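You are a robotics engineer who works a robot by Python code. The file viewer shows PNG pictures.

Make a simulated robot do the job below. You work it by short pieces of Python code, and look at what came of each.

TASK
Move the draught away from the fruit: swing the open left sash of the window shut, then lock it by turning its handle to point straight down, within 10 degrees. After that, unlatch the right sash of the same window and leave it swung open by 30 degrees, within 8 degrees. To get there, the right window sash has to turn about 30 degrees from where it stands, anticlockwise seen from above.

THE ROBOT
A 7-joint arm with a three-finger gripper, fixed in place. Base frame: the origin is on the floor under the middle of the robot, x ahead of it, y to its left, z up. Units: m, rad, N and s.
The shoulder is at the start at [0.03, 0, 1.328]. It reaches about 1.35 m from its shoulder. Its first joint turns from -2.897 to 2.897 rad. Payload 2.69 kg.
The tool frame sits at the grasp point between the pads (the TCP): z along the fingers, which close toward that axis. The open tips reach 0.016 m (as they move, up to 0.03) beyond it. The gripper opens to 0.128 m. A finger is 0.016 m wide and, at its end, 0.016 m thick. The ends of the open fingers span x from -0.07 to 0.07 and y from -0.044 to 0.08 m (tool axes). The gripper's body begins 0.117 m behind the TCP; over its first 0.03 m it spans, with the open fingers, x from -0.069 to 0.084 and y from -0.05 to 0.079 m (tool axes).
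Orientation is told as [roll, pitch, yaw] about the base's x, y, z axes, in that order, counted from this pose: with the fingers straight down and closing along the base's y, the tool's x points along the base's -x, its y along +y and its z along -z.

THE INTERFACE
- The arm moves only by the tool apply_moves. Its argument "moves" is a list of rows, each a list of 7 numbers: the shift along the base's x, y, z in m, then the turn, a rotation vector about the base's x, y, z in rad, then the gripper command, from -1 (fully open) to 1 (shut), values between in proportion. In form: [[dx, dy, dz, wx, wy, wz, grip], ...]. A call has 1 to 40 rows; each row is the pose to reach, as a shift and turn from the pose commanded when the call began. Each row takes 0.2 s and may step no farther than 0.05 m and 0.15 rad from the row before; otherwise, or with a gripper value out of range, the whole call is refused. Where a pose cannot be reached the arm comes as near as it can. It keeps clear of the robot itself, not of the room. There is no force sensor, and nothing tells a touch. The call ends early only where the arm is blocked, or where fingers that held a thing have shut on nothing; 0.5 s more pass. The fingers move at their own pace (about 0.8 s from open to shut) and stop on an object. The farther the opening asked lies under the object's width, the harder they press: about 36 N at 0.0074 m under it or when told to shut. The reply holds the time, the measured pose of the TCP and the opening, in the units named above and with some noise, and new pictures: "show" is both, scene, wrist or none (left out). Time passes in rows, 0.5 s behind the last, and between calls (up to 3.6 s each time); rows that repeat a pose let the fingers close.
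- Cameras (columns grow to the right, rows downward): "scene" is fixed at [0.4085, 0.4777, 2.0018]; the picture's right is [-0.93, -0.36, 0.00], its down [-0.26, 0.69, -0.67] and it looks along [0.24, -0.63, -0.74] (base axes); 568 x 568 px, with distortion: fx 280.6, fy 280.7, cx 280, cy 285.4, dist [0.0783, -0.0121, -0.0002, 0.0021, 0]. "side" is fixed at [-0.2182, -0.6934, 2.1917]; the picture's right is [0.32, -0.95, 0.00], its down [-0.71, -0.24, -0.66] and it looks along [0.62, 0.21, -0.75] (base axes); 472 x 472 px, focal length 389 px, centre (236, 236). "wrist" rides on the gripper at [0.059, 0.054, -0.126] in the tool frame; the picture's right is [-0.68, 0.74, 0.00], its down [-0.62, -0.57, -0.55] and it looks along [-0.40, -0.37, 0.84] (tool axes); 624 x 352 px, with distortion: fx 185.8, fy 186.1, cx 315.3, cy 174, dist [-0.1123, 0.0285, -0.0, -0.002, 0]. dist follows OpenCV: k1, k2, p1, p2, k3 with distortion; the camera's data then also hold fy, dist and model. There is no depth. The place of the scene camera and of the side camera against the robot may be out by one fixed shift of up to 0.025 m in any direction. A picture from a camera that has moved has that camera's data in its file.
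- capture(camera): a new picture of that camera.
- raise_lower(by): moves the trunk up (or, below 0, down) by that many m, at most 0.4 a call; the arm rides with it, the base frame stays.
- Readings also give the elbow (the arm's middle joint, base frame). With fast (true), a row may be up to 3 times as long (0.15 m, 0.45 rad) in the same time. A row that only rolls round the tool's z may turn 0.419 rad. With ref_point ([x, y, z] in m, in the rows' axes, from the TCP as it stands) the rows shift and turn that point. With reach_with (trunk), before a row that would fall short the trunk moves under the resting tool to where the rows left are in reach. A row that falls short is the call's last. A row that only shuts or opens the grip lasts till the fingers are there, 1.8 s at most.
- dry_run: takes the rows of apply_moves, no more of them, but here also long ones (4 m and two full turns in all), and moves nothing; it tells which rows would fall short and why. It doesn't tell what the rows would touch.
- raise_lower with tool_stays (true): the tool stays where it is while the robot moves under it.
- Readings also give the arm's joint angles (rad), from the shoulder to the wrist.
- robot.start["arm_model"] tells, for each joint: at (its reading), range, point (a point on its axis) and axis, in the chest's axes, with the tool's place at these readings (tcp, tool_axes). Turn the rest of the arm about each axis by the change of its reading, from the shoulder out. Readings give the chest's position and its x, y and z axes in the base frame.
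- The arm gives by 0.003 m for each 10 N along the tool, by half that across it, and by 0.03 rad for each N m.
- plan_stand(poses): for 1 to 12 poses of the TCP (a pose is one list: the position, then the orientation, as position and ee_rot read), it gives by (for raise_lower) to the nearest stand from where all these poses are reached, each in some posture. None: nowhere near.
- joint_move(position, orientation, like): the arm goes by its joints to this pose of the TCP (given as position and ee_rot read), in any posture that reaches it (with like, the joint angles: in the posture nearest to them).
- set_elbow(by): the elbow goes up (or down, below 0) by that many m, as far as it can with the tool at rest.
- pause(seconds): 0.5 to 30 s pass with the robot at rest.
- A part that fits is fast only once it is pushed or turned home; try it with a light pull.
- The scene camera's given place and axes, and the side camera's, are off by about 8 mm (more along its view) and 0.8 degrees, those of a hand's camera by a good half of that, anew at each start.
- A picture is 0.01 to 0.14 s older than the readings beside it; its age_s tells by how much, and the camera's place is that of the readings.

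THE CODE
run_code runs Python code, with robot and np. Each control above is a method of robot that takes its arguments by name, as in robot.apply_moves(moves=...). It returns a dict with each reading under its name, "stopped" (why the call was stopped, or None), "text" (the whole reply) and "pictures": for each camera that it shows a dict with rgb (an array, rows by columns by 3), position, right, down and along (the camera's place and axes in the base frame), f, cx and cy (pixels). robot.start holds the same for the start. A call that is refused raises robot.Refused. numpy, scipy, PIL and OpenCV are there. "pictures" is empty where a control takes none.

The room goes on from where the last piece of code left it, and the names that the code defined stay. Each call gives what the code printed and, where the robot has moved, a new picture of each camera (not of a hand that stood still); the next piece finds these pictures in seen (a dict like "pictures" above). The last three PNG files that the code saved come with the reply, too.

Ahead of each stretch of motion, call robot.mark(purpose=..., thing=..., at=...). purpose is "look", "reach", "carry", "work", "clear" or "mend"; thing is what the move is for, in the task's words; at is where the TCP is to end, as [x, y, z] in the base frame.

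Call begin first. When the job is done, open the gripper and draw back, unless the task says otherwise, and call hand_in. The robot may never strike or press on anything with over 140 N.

Request:
begin()

```text
The code runs in /workdir/runs/start0.
time: 0.0
position: [0.5337, -0.1885, 1.6422]
ee_rot: [0.0, 0.001, -0.002]
opening: 0.1278
joint angles: [0.356, -0.106, 0.155, 1.517, 0.0, 1.576, -0.356]
elbow: [0.0533, -0.0098, 1.8729]
trunk travel left (down, up): [-0.275, 0.075]
chest position: [0.0001, 0.0004, 1.3281]
chest axes: [[1.0, 0.0, -0.0001], [0.0, 1.0, 0.0], [0.0001, 0.0, 1.0]]
at 0 s; pictures: scene, wrist, side
```

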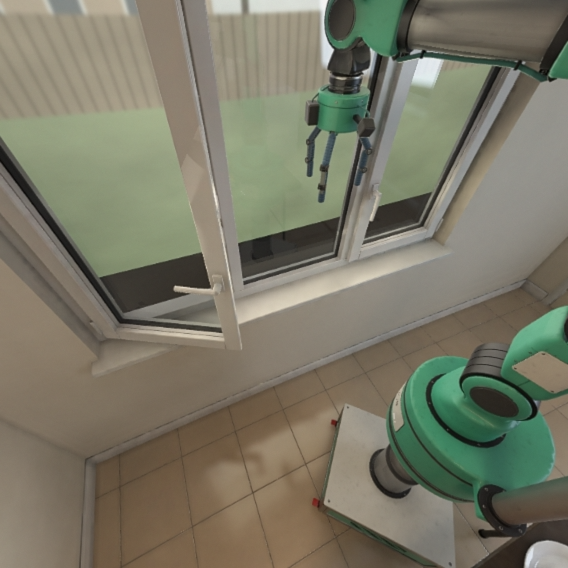

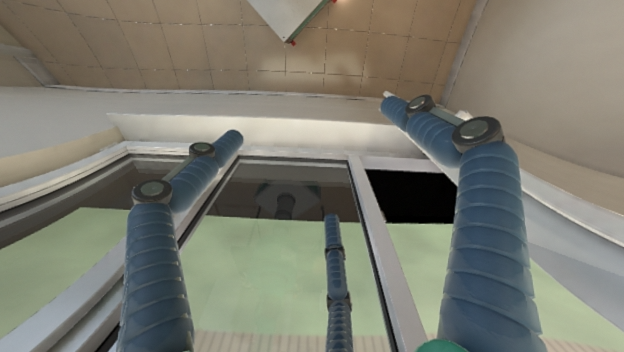

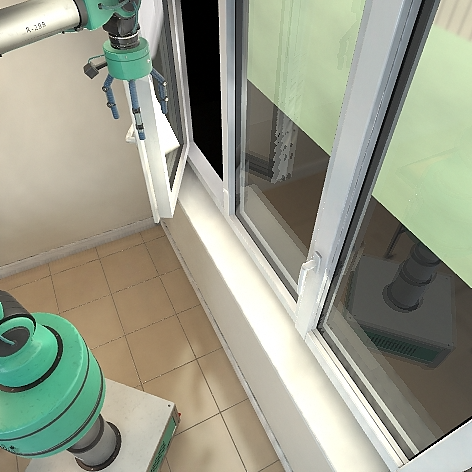

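```python
import cv2, json
from PIL import Image
s=robot.start
for k,v in s.items():
    if k!='pictures': print(k, v)
for k,p in s['pictures'].items():
    print(k,{a:b for a,b in p.items() if a!='rgb'})
P0=s['pictures']
def up(rgb,name,box=None,sc=2):
    im=Image.fromarray(np.asarray(rgb).astype(np.uint8))
    if box: im=im.crop(box)
    im=im.resize((im.width*sc,im.height*sc),Image.LANCZOS); im.save(name)
up(P0['scene']['rgb'],'a.png',sc=2);up(P0['side']['rgb'],'b.png',sc=3);up(P0['wrist']['rgb'],'c.png',sc=2)
```

```text
stopped None
text time: 0.0
position: [0.5337, -0.1885, 1.6422]
ee_rot: [0.0, 0.001, -0.002]
opening: 0.1278
joint angles: [0.356, -0.106, 0.155, 1.517, 0.0, 1.576, -0.356]
elbow: [0.0533, -0.0098, 1.8729]
trunk travel left (down, up): [-0.275, 0.075]
chest position: [0.0001, 0.0004, 1.3281]
chest axes: [[1.0, 0.0, -0.0001], [0.0, 1.0, 0.0], [0.0001, 0.0, 1.0]]
time 0.0
position [0.5337, -0.1885, 1.6422]
ee_rot [0.0, 0.001, -0.002]
opening 0.1278
joint angles [0.356, -0.106, 0.155, 1.517, 0.0, 1.576, -0.356]
elbow [0.0533, -0.0098, 1.8729]
trunk travel left (down, up) [-0.275, 0.075]
chest position [0.0001, 0.0004, 1.3281]
chest axes [[1.0, 0.0, -0.0001], [0.0, 1.0, 0.0], [0.0001, 0.0, 1.0]]
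arm_model {'at': [0.35622, -0.10664, 0.15568, 1.51652, 0.0, 1.57603, -0.35622], 'range': [[-2.86234, 2.86234], [-1.46608, 2.05949], [-0.45379, 1.65806], [0.03491, 2.56563], [-2.86234, 2.86234], [-2.00713, 2.00713], [-3.00197, 3.00197]], 'point': [[0.0299, 0.0, -0.1777], [0.0299, 0.0, 0.0003], [0.0024, 0.0102, 0.2743], [0.0572, -0.0102, 0.5474], [0.2096, -0.0669, 0.5932], [0.5338, -0.1875, 0.595], [0.5338, -0.1875, 0.525]], 'axis': [[0.0001, 0.0, -1.0], [0.3488, 0.9372, 0.0], [0.3488, 0.9372, 0.0], [0.3488, 0.9372, 0.0], [0.9372, -0.3488, 0.0052], [0.3488, 0.9372, 0.0], [0.0, 0.0, -1.0]], 'slides': [False, False, False, False, False, False, False], 'tcp': [0.5338, -0.1875, 0.315], 'tool_axes': [[-1.0, 0.0, 0.0], [0.0, 1.0, 0.0], [0.0, 0.0, -1.0]]}
scene {'position': array([0.4085, 0.4777, 2.0018]), 'right': array([-0.9344, -0.3563,  0.    ]), 'down': array([-0.2637,  0.6917, -0.6723]), 'along': array([ 0.2395, -0.6282, -0.7403]), 'f': 280.6, 'cx': 280.0, 'cy': 285.4, 'fy': 280.7, 'dist': array([ 0.0783, -0.0121, -0.0002,  0.0021,  0.    ]), 'model': 'radial', 'age_s': 0.101}
wrist {'position': array([ 0.4745, -0.1335,  1.7701]), 'right': array([ 0.6762,  0.7367, -0.0009]), 'down': array([ 0.6164, -0.5651,  0.5483]), 'along': array([ 0.4034, -0.3714, -0.8362]), 'f': 185.8, 'cx': 315.3, 'cy': 174.0, 'fy': 186.1, 'dist': array([-0.1123,  0.0285, -0.    , -0.002 ,  0.    ]), 'model': 'radial', 'age_s': 0.044}
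side {'position': array([-0.2182, -0.6934,  2.1917]), 'right': array([ 0.3208, -0.9472,  0.    ]), 'down': array([-0.7129, -0.2414, -0.6584]), 'along': array([ 0.6236,  0.2112, -0.7526]), 'f': 389.2, 'cx': 236.0, 'cy': 236.0, 'age_s': 0.096}
at 0 s; pictures: a.png, b.png, c.png
```

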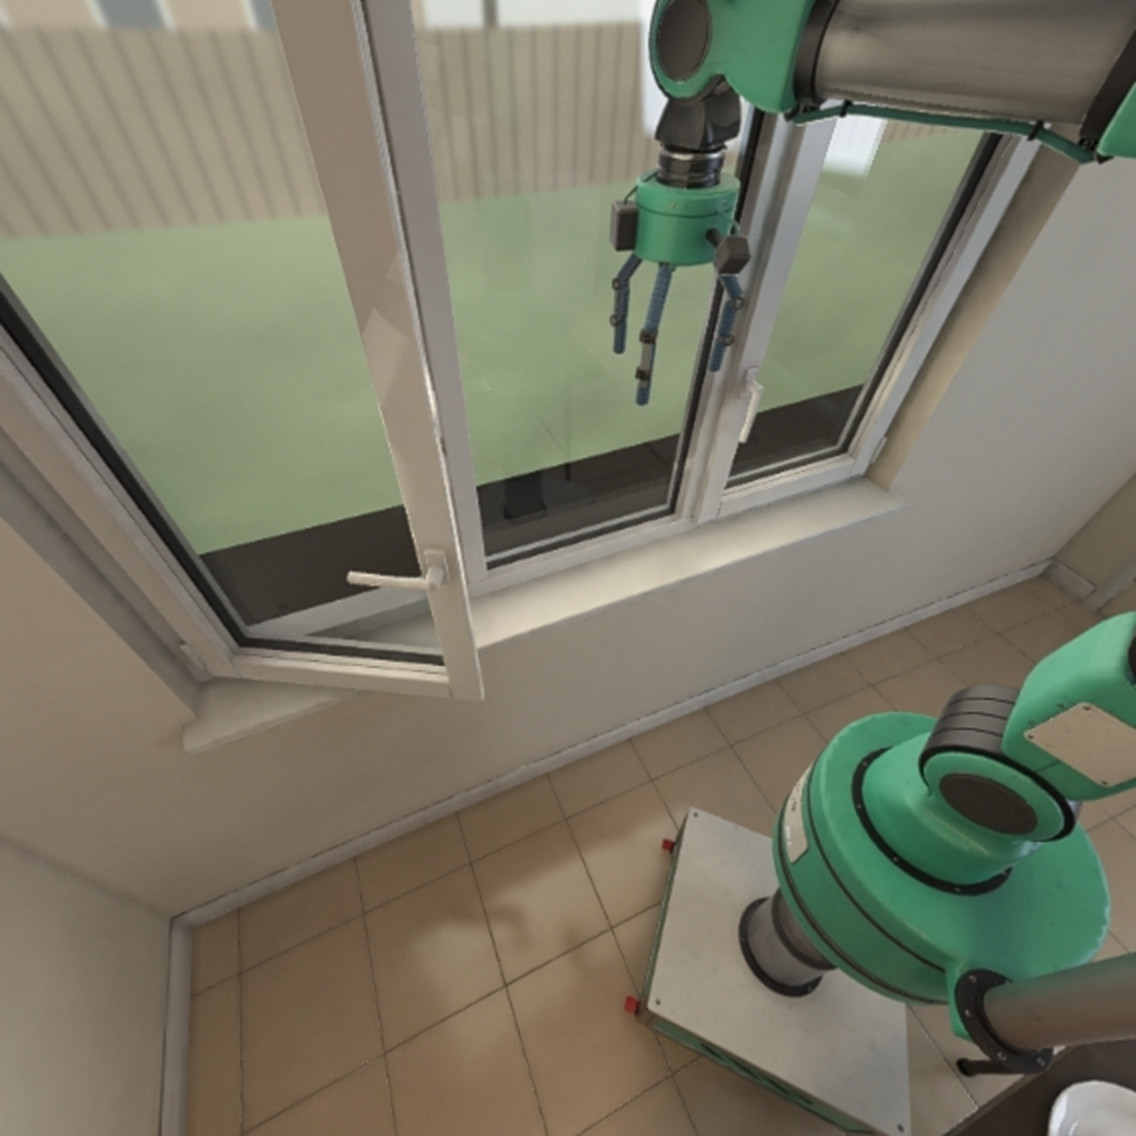

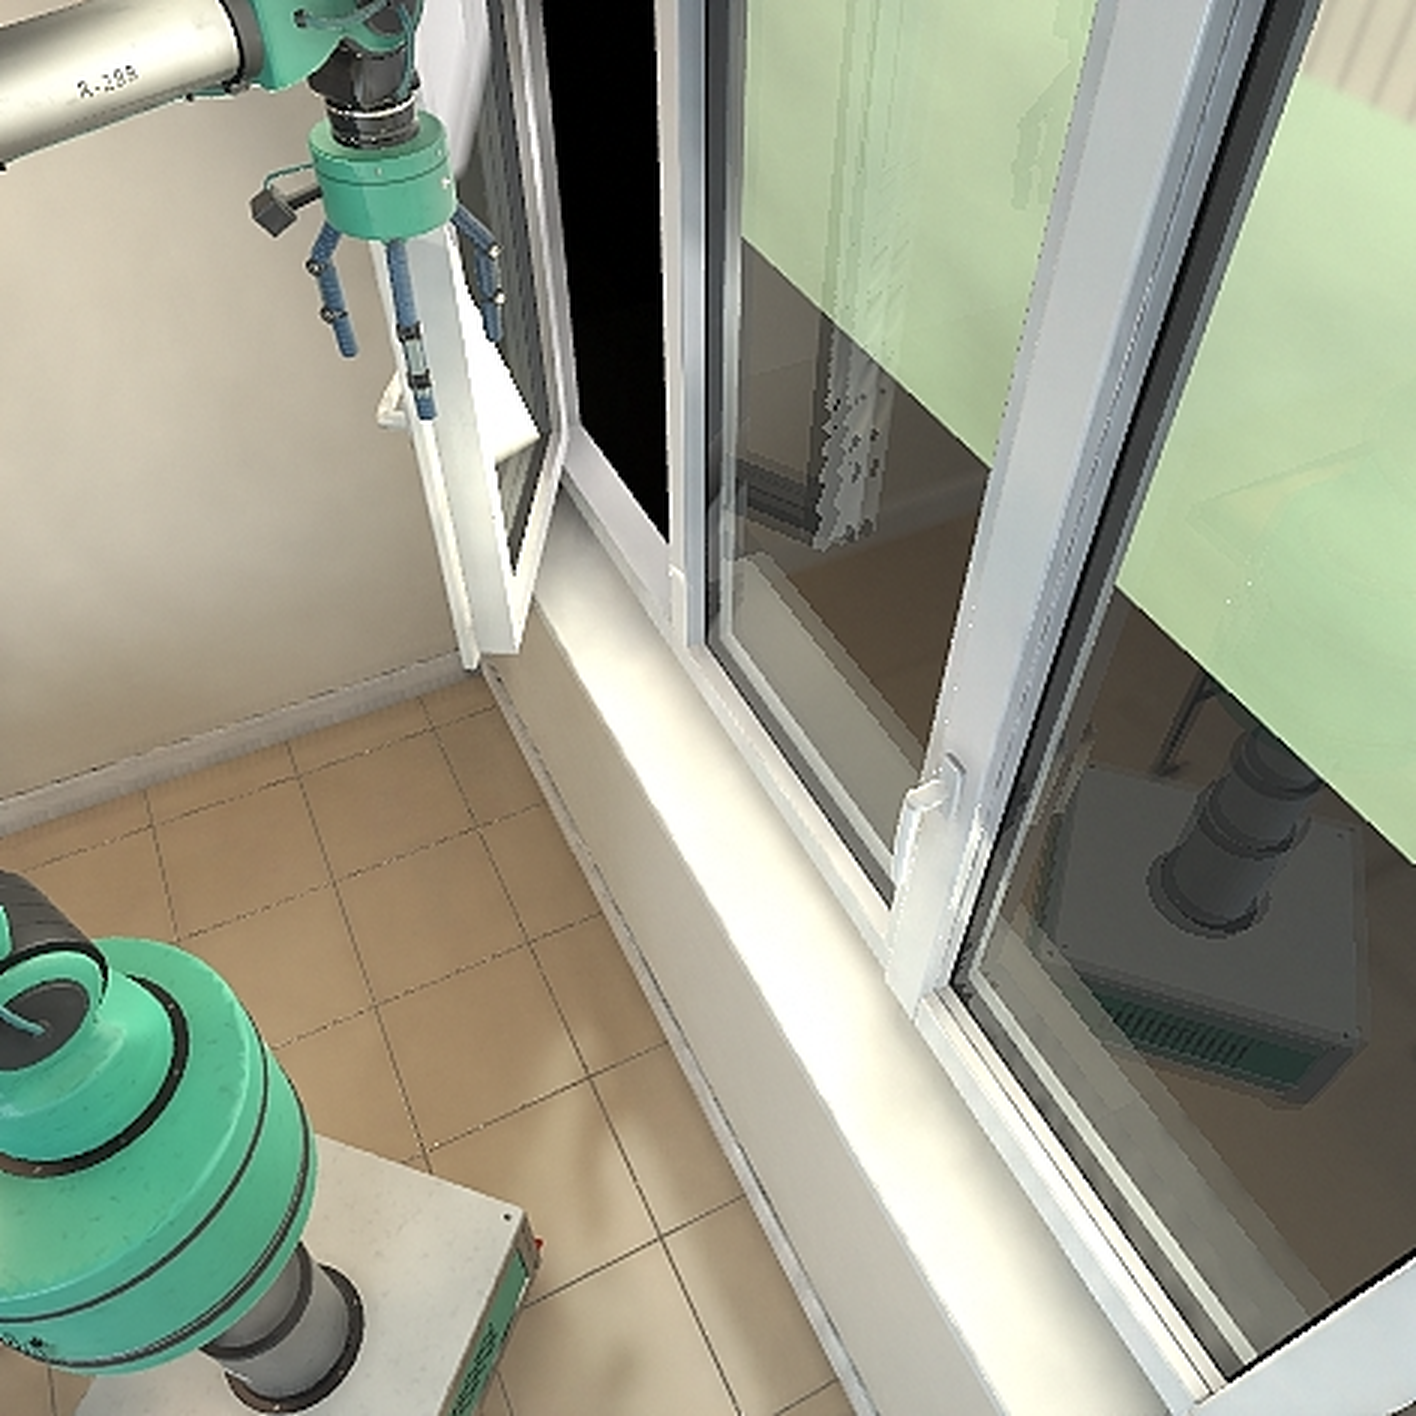

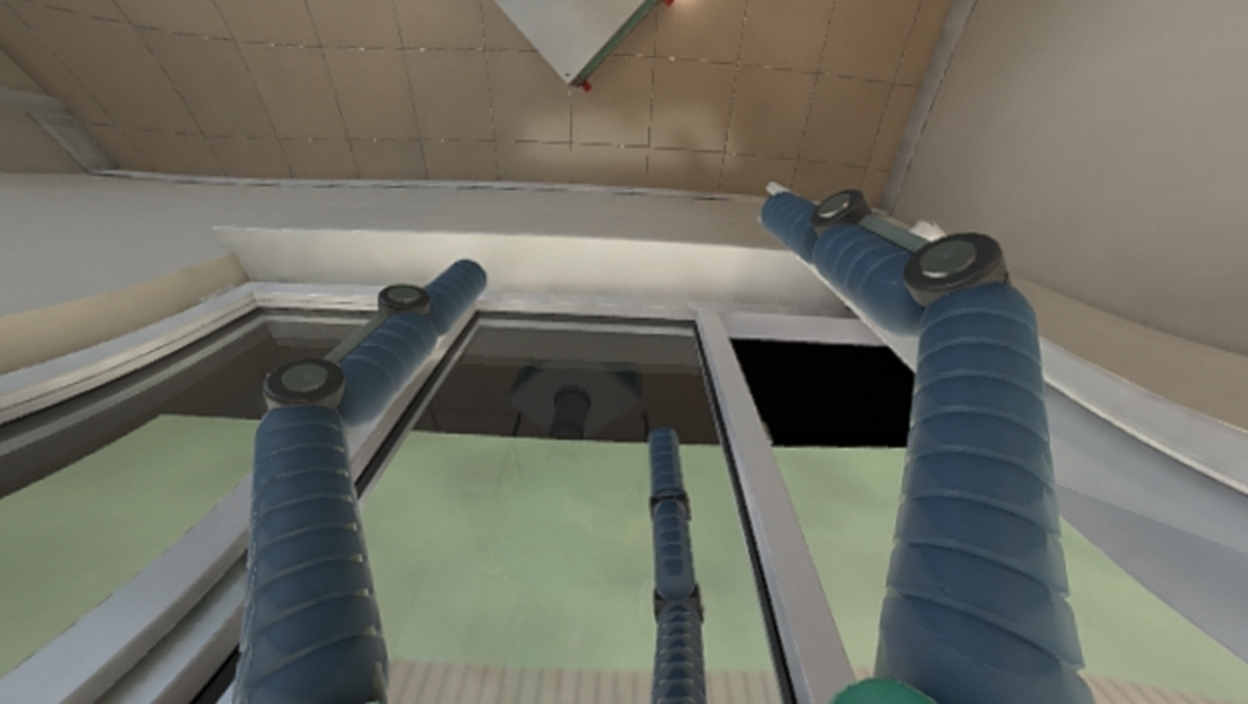

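```python
def cap(cam,n=6):
    ims=[]
    for i in range(n):
        r=robot.capture(camera=cam); p=r['pictures'][cam]; ims.append(np.asarray(p['rgb']).astype(float))
    p=dict(p); p['rgb']=np.mean(ims,0); return p
def ray(p,u,v):
    K=np.array([[p['f'],0,p['cx']],[0,p.get('fy',p['f']),p['cy']],[0,0,1]])
    d=np.array(p.get('dist',np.zeros(5)),float)
    xy=cv2.undistortPointsIter(np.array([[[u,v]]],float),K,d,None,None,(3,100,1e-9))[0,0]
    r=xy[0]*np.array(p['right'])+xy[1]*np.array(p['down'])+np.array(p['along'])
    return np.array(p['position']),r/np.linalg.norm(r)
def proj(p,X):
    X=np.atleast_2d(X)-np.array(p['position'])
    c=np.stack([X@p['right'],X@p['down'],X@p['along']],1)
    K=np.array([[p['f'],0,p['cx']],[0,p.get('fy',p['f']),p['cy']],[0,0,1]])
    d=np.array(p.get('dist',np.zeros(5)),float)
    return cv2.projectPoints(c,np.zeros(3),np.zeros(3),K,d)[0][:,0]
def tri(*rays):
    A=np.zeros((3,3));b=np.zeros(3)
    for o,d in rays:
        M=np.eye(3)-np.outer(d,d);A+=M;b+=M@o
    X=np.linalg.solve(A,b)
    return X,[np.linalg.norm(np.cross(X-o,d)) for o,d in rays]
def hit(r,n,c):
    o,d=r;n=np.array(n,float);t=(c-o@n)/(d@n);return o+t*d
from PIL import ImageDraw
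def zoom(p,name,box,sc=8,pts=None,lines=None,gain=1,grid=10,gam=1,lo=0):
    a=np.clip((np.asarray(p['rgb']).astype(float)-lo)*gain,0,255)
    a=255*(a/255)**gam
    im=Image.fromarray(a.astype(np.uint8)).crop(box)
    im=im.resize((im.width*sc,im.height*sc),Image.BICUBIC)
    d=ImageDraw.Draw(im)
    T=lambda u,v:((u-box[0]+.5)*sc,(v-box[1]+.5)*sc)
    if grid:
        for u in range((box[0]+grid-1)//grid*grid,box[2],grid):
            x=T(u,0)[0]; d.line([(x,0),(x,8)],fill=(255,255,0)); d.text((x+2,8),str(u),fill=(255,0,0))
        for v in range((box[1]+grid-1)//grid*grid,box[3],grid):
            y=T(0,v)[1]; d.line([(0,y),(8,y)],fill=(255,255,0)); d.text((10,y-4),str(v),fill=(255,0,0))
    if pts is not None:
        for u,v in pts:
            x,y=T(u,v); d.ellipse([x-2,y-2,x+2,y+2],outline=(255,0,0))
    if lines is not None:
        for L in lines:
            d.line([T(u,v) for u,v in L],fill=(255,0,0))
    im.save(name)
np.set_printoptions(precision=4,suppress=True)
SC=cap('scene');SD=cap('side');WR=cap('wrist')
zoom(SC,'a.png',(150,250,270,370),sc=9)
zoom(SC,'b.png',(330,160,470,290),sc=8)
zoom(SC,'c.png',(70,280,190,390),sc=9,gain=1.3)
```

```text
at 0 s; pictures: a.png, b.png, c.png
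```

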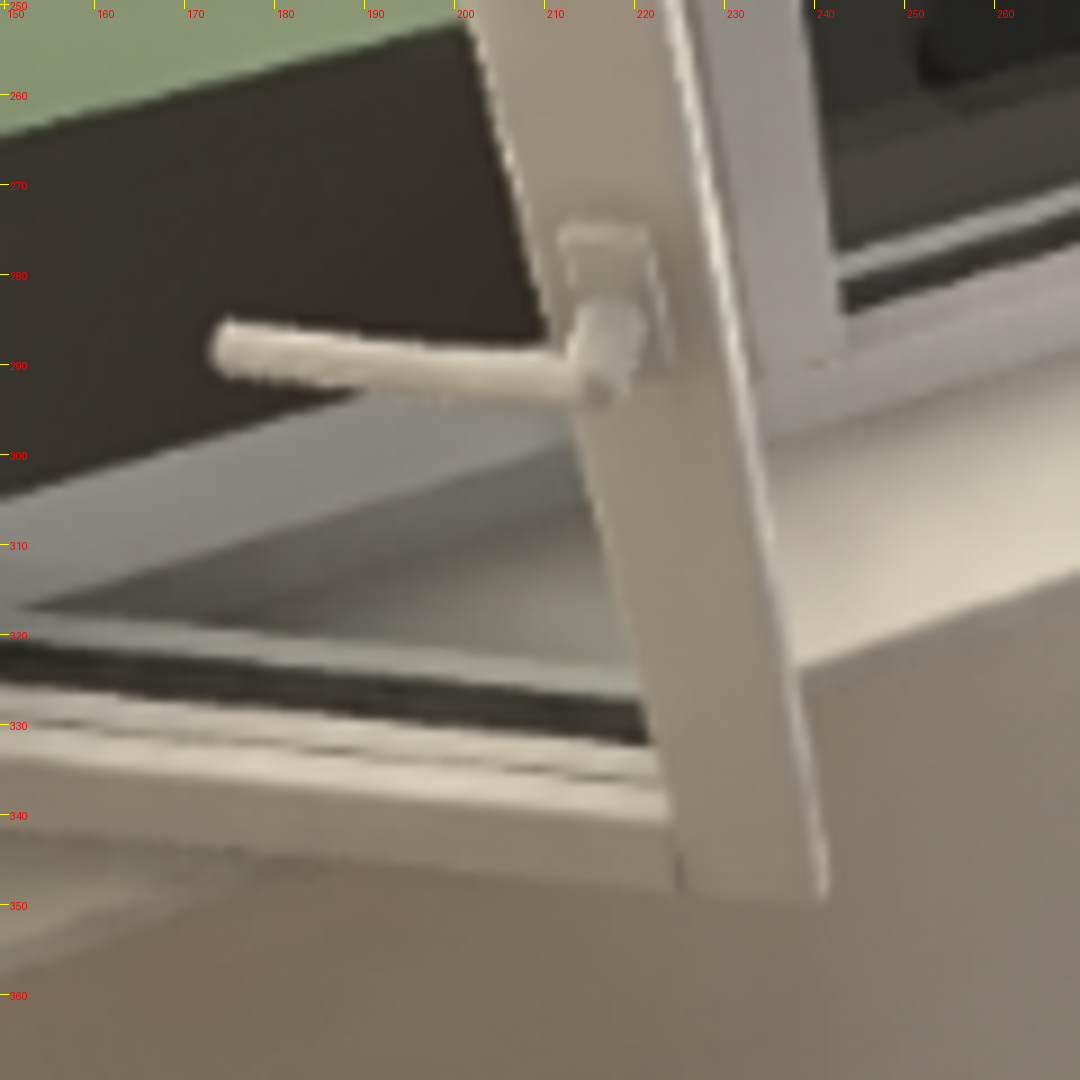

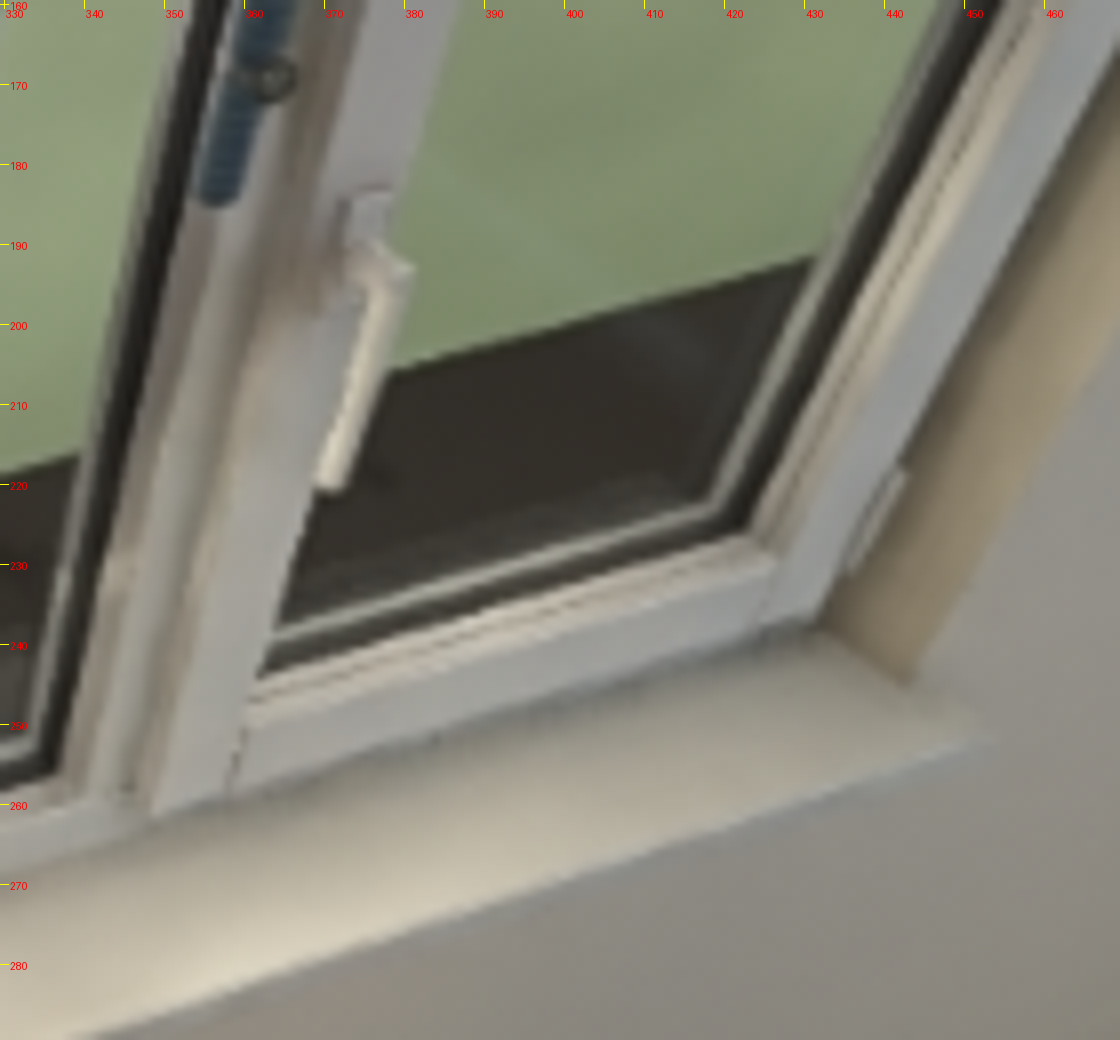

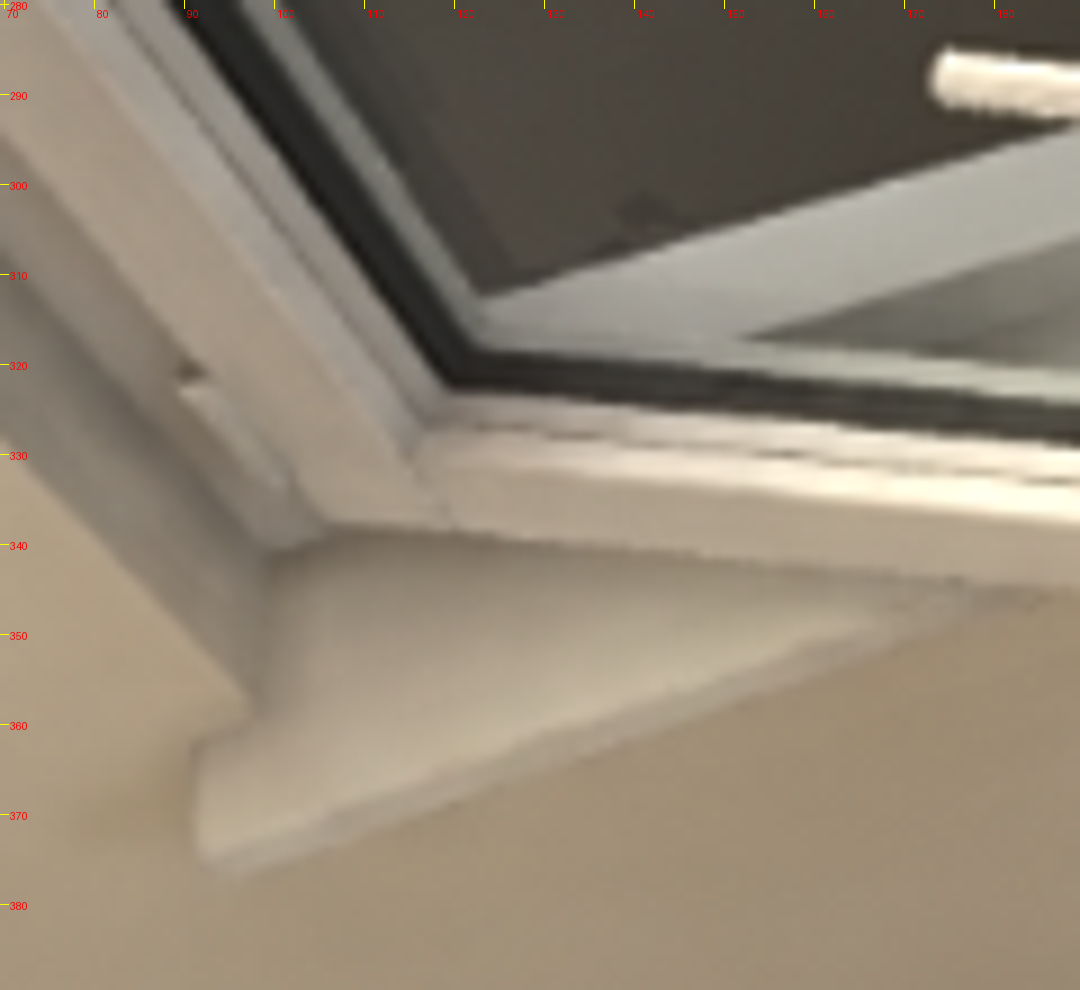

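```python
zoom(SD,'a.png',(90,70,240,240),sc=7,gam=2)
zoom(SD,'b.png',(270,230,370,360),sc=9,gam=1.5)
zoom(WR,'c.png',(90,70,520,240),sc=3,grid=20)
```

```text
at 0 s; pictures: a.png, b.png, c.png
```

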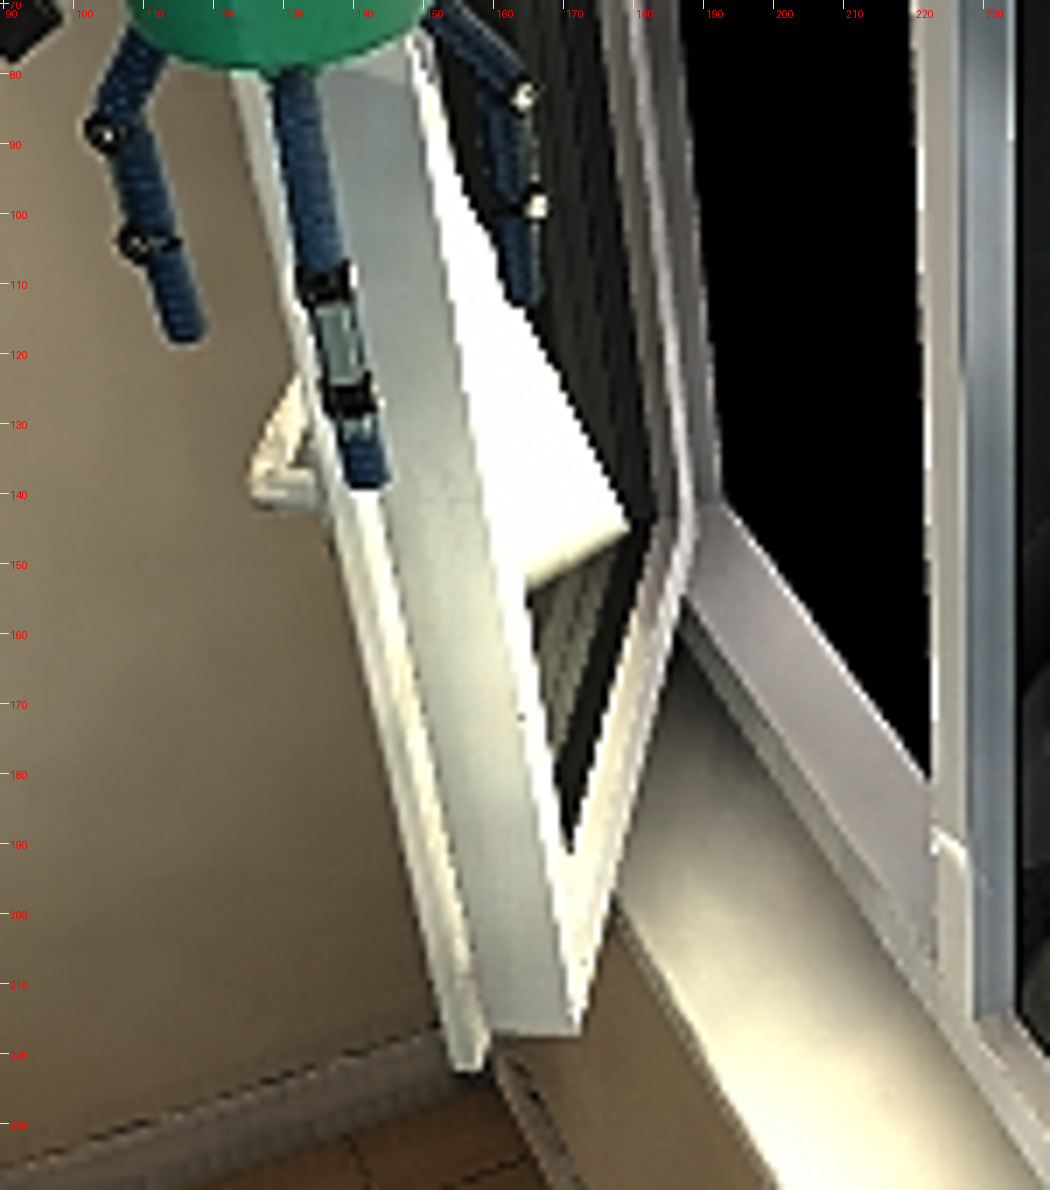

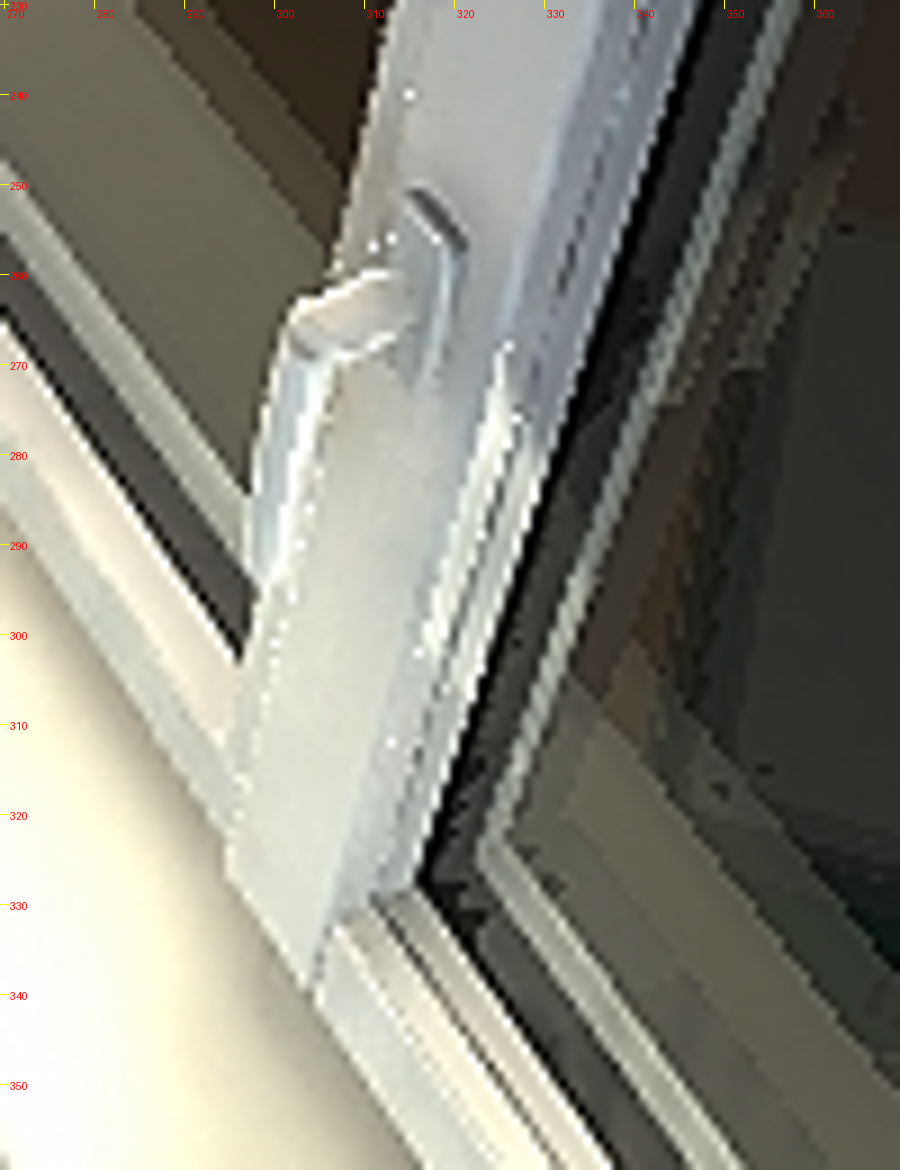

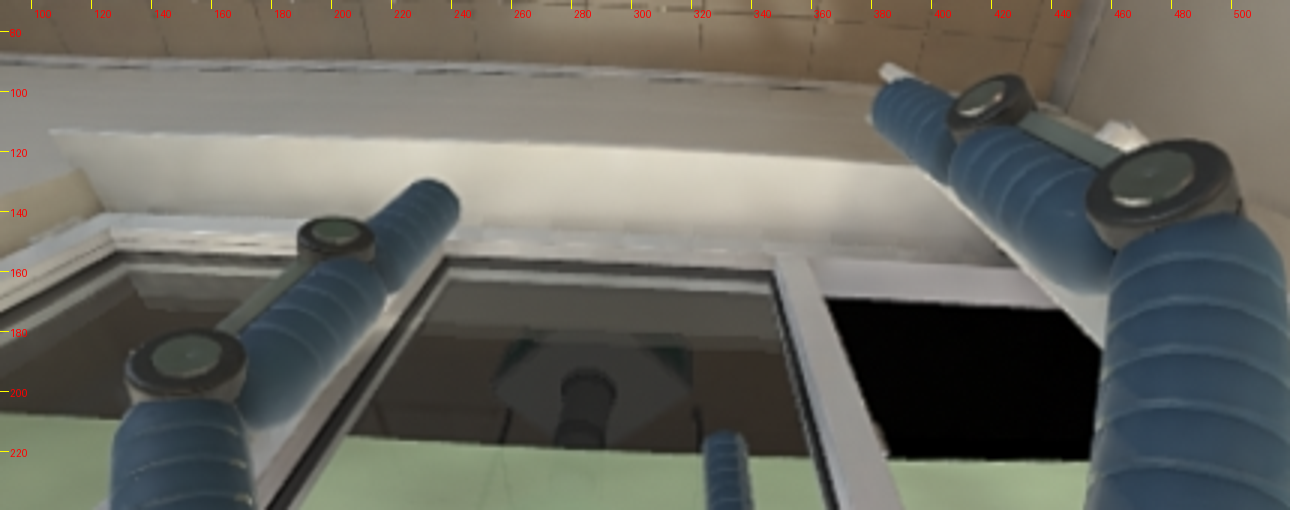

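```python
pts={'Lcorner':[(SC,240.5,349.7),(SD,154.3,222.5)],
'Lcorner3':[(SC,240.5,349.7),(SD,154.3,222.5),(WR,384,91)],
'Lhub':[(SC,215.5,292),(SD,126,139.5)],
'Rcorner':[(SC,348.7,261.3),(SD,294.6,326.3)],
'Rstile':[(SC,358,258.5),(SD,304.3,339.7)],
'Rhub':[(SC,378.5,194),(SD,303,266.5)],
'Rtip':[(SC,370.5,220.5),(SD,299,295)],
'Rrosetop':[(SC,375.5,184),(SD,317,255)],
'sillR':[(SC,452,251),(WR,107,113)],
'f+y':[(SC,321,200.5),(SD,115.5,117)],
'f+x':[(SC,309.5,175),(SD,164,111)],
'f-x':[(SC,356.5,183.5),(SD,141.5,137.5)],
}
for k,v in pts.items():
    X,e=tri(*[ray(*a) for a in v]);print(k,X,np.round(e,4))
zoom(SC,'a.png',(290,70,390,210),sc=7)
zoom(SD,'b.png',(340,370,472,472),sc=8,gam=1.5)
zoom(SC,'c.png',(290,380,480,568),sc=6)
```

```text
Lcorner [0.7561 0.0009 0.9794] [0.0078 0.0078]
Lcorner3 [ 0.7537 -0.0019  0.9785] [0.0098 0.0071 0.0064]
Lhub [0.7671 0.0485 1.3825] [0.0073 0.0073]
Rcorner [ 0.4596 -0.6769  0.982 ] [0.001 0.001]
Rstile [ 0.4198 -0.7183  0.9814] [0.0009 0.0009]
Rhub [ 0.4098 -0.6645  1.3834] [0.0015 0.0015]
Rtip [ 0.4102 -0.6705  1.2511] [0.0019 0.0019]
Rrosetop [ 0.434  -0.691   1.4105] [0.0003 0.0003]
sillR [-0.0404 -0.9736  0.9647] [0.0021 0.0021]
f+y [ 0.5289 -0.1136  1.6402] [0.0029 0.0029]
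f+x [ 0.591  -0.2211  1.6416] [0.0017 0.0017]
f-x [ 0.4673 -0.2205  1.6406] [0.0017 0.0017]
at 0 s; pictures: a.png, b.png, c.png
```

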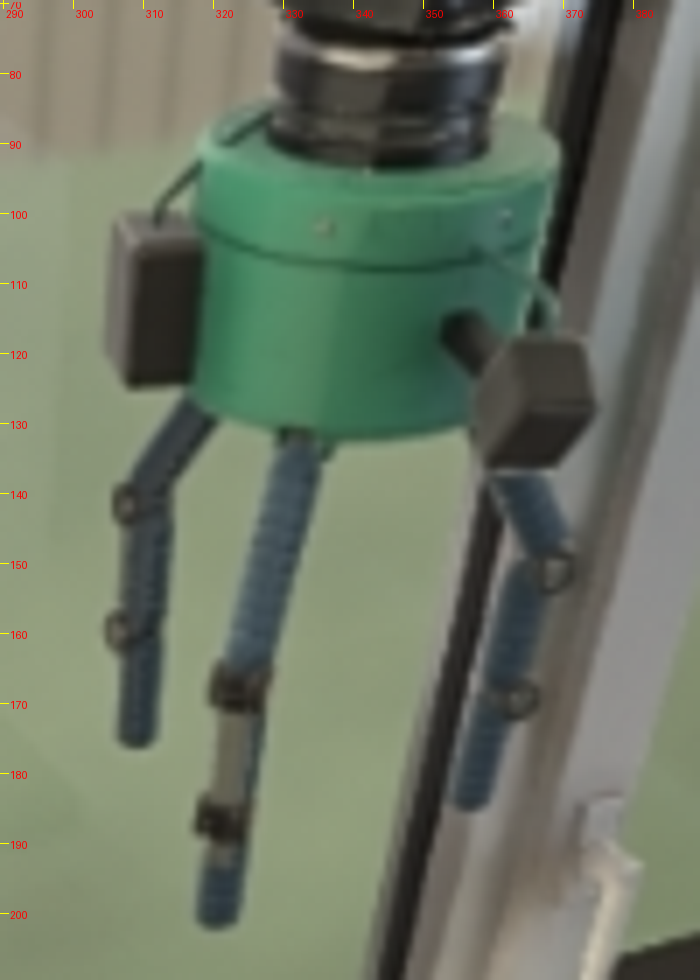

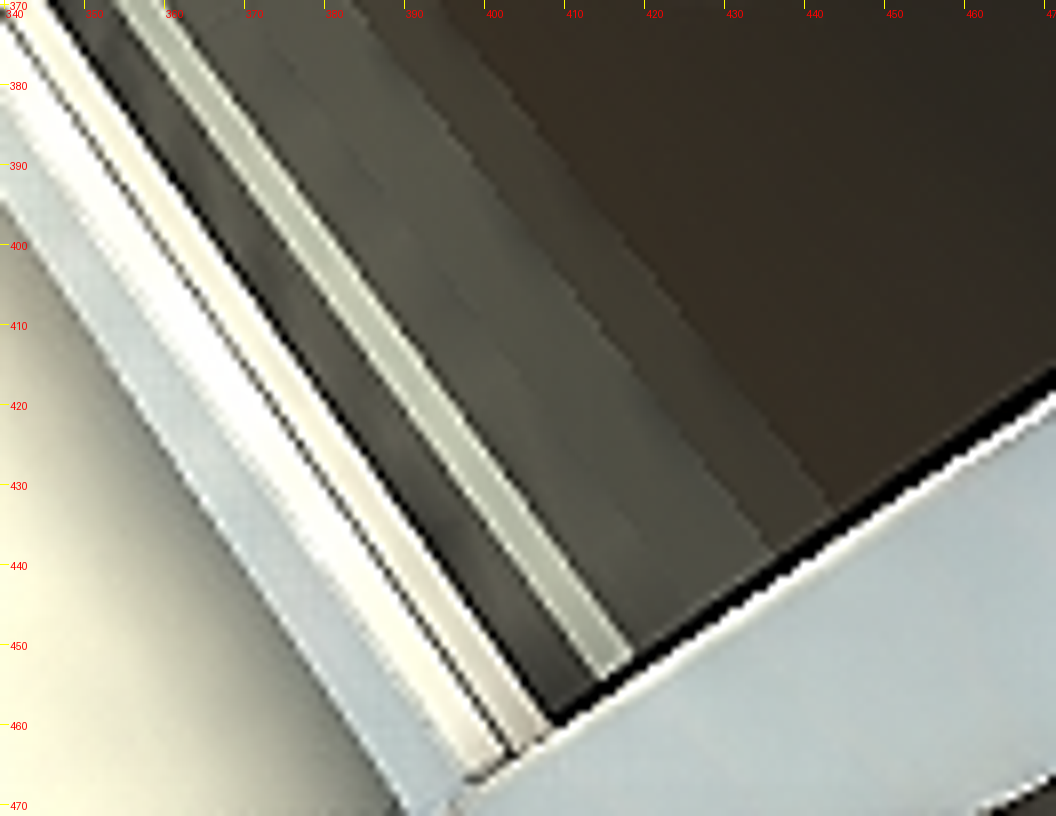

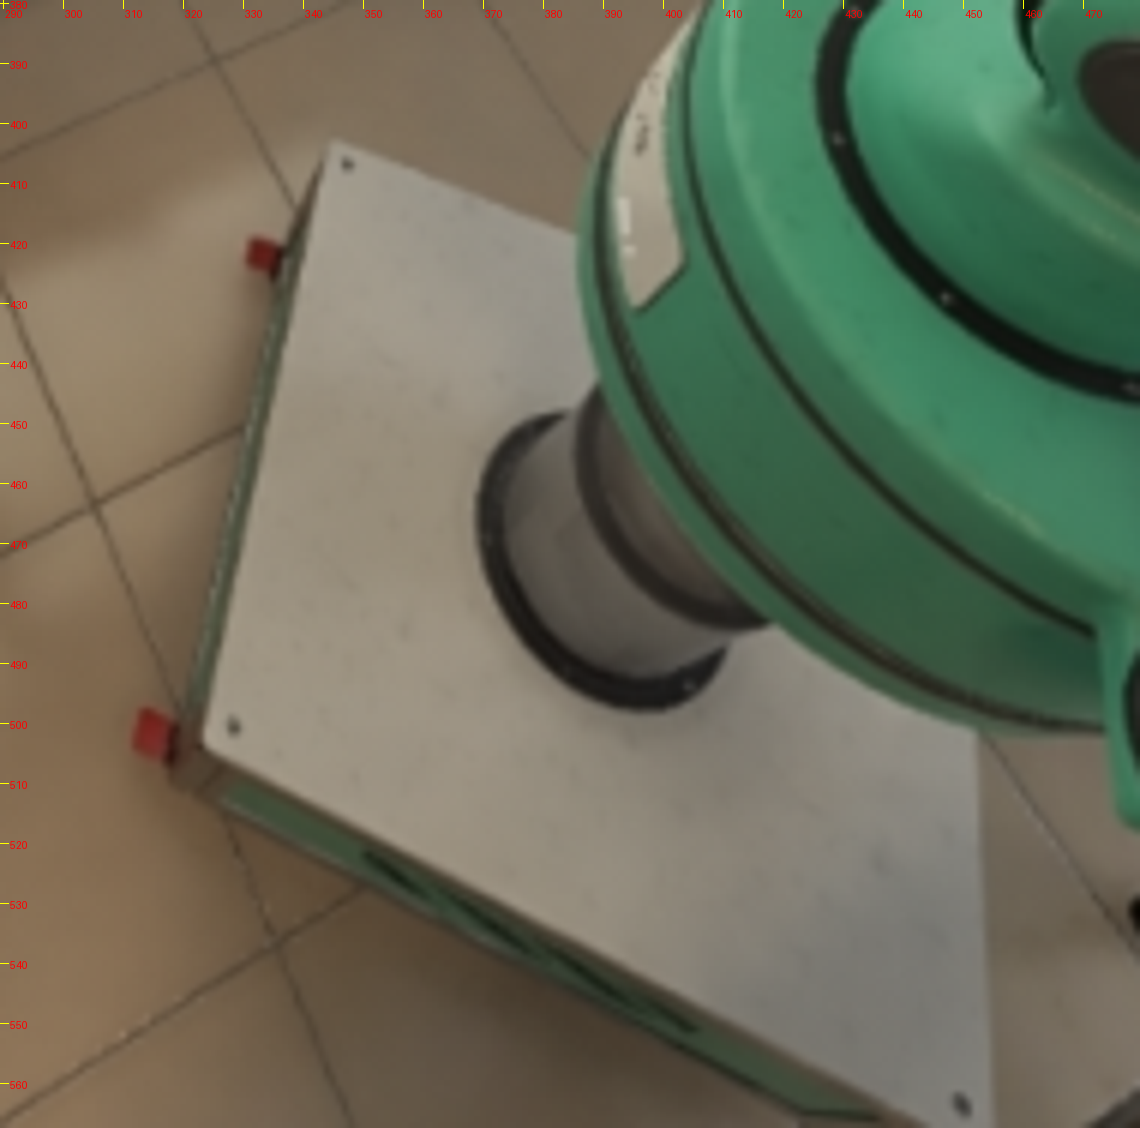

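```python
Z=[0,0,1]
def hz(p,u,v,z): return hit(ray(p,u,v),Z,z)
for nm,(u,v) in {'Lfree':(240.5,349.7),'Lstile':(225.3,348.4),'Lstile2':(119.7,338.5),'Lhinge':(106.3,337.8),'Rfree':(348.7,261.3),'Rstile':(358,258.5),'Rst2':(424,238),'Rhinge':(431.5,236)}.items():
    print(nm,hz(SC,u,v,0.981))
for nm,(u,v) in {'sillL':(92.5,374.5),'sillM':(240,323.5),'sillR':(452,251)}.items():
    print(nm,hz(SC,u,v,0.96))
for nm,(u,v) in {'Rfree':(294.6,326.3),'R2':(389,470),'R1':(340,395)}.items():
    print(nm,hz(SD,u,v,0.981))
print('Ltip',hz(SC,173,288.5,1.3825),'Lhub',hz(SC,215.5,292,1.3825),'base',hz(SC,217.3,285.5,1.3825))
zoom(SC,'a.png',(0,0,284,400),sc=3,grid=20)
zoom(SC,'b.png',(200,0,568,330),sc=3,grid=20)
zoom(WR,'c.png',(0,0,624,352),sc=3,grid=20)
```

```text
Lfree [ 0.7631 -0.0027  0.981 ]
Lstile [0.8235 0.0137 0.981 ]
Lstile2 [1.2503 0.1222 0.981 ]
Lhinge [1.3028 0.1378 0.981 ]
Rfree [ 0.4605 -0.679   0.981 ]
Rstile [ 0.4191 -0.7179  0.981 ]
Rst2 [ 0.1081 -1.0159  0.981 ]
Rhinge [ 0.0707 -1.0485  0.981 ]
sillL [1.2484 0.2739 0.96  ]
sillM [ 0.8305 -0.1286  0.96  ]
sillR [-0.0406 -0.9774  0.96  ]
Rfree [ 0.4591 -0.6766  0.981 ]
R2 [ 0.1203 -1.0163  0.981 ]
R1 [ 0.2773 -0.8599  0.981 ]
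Ltip [0.8971 0.0752 1.3825] Lhub [0.7751 0.0433 1.3825] base [0.7829 0.019  1.3825]
at 0 s; pictures: a.png, b.png, c.png
```

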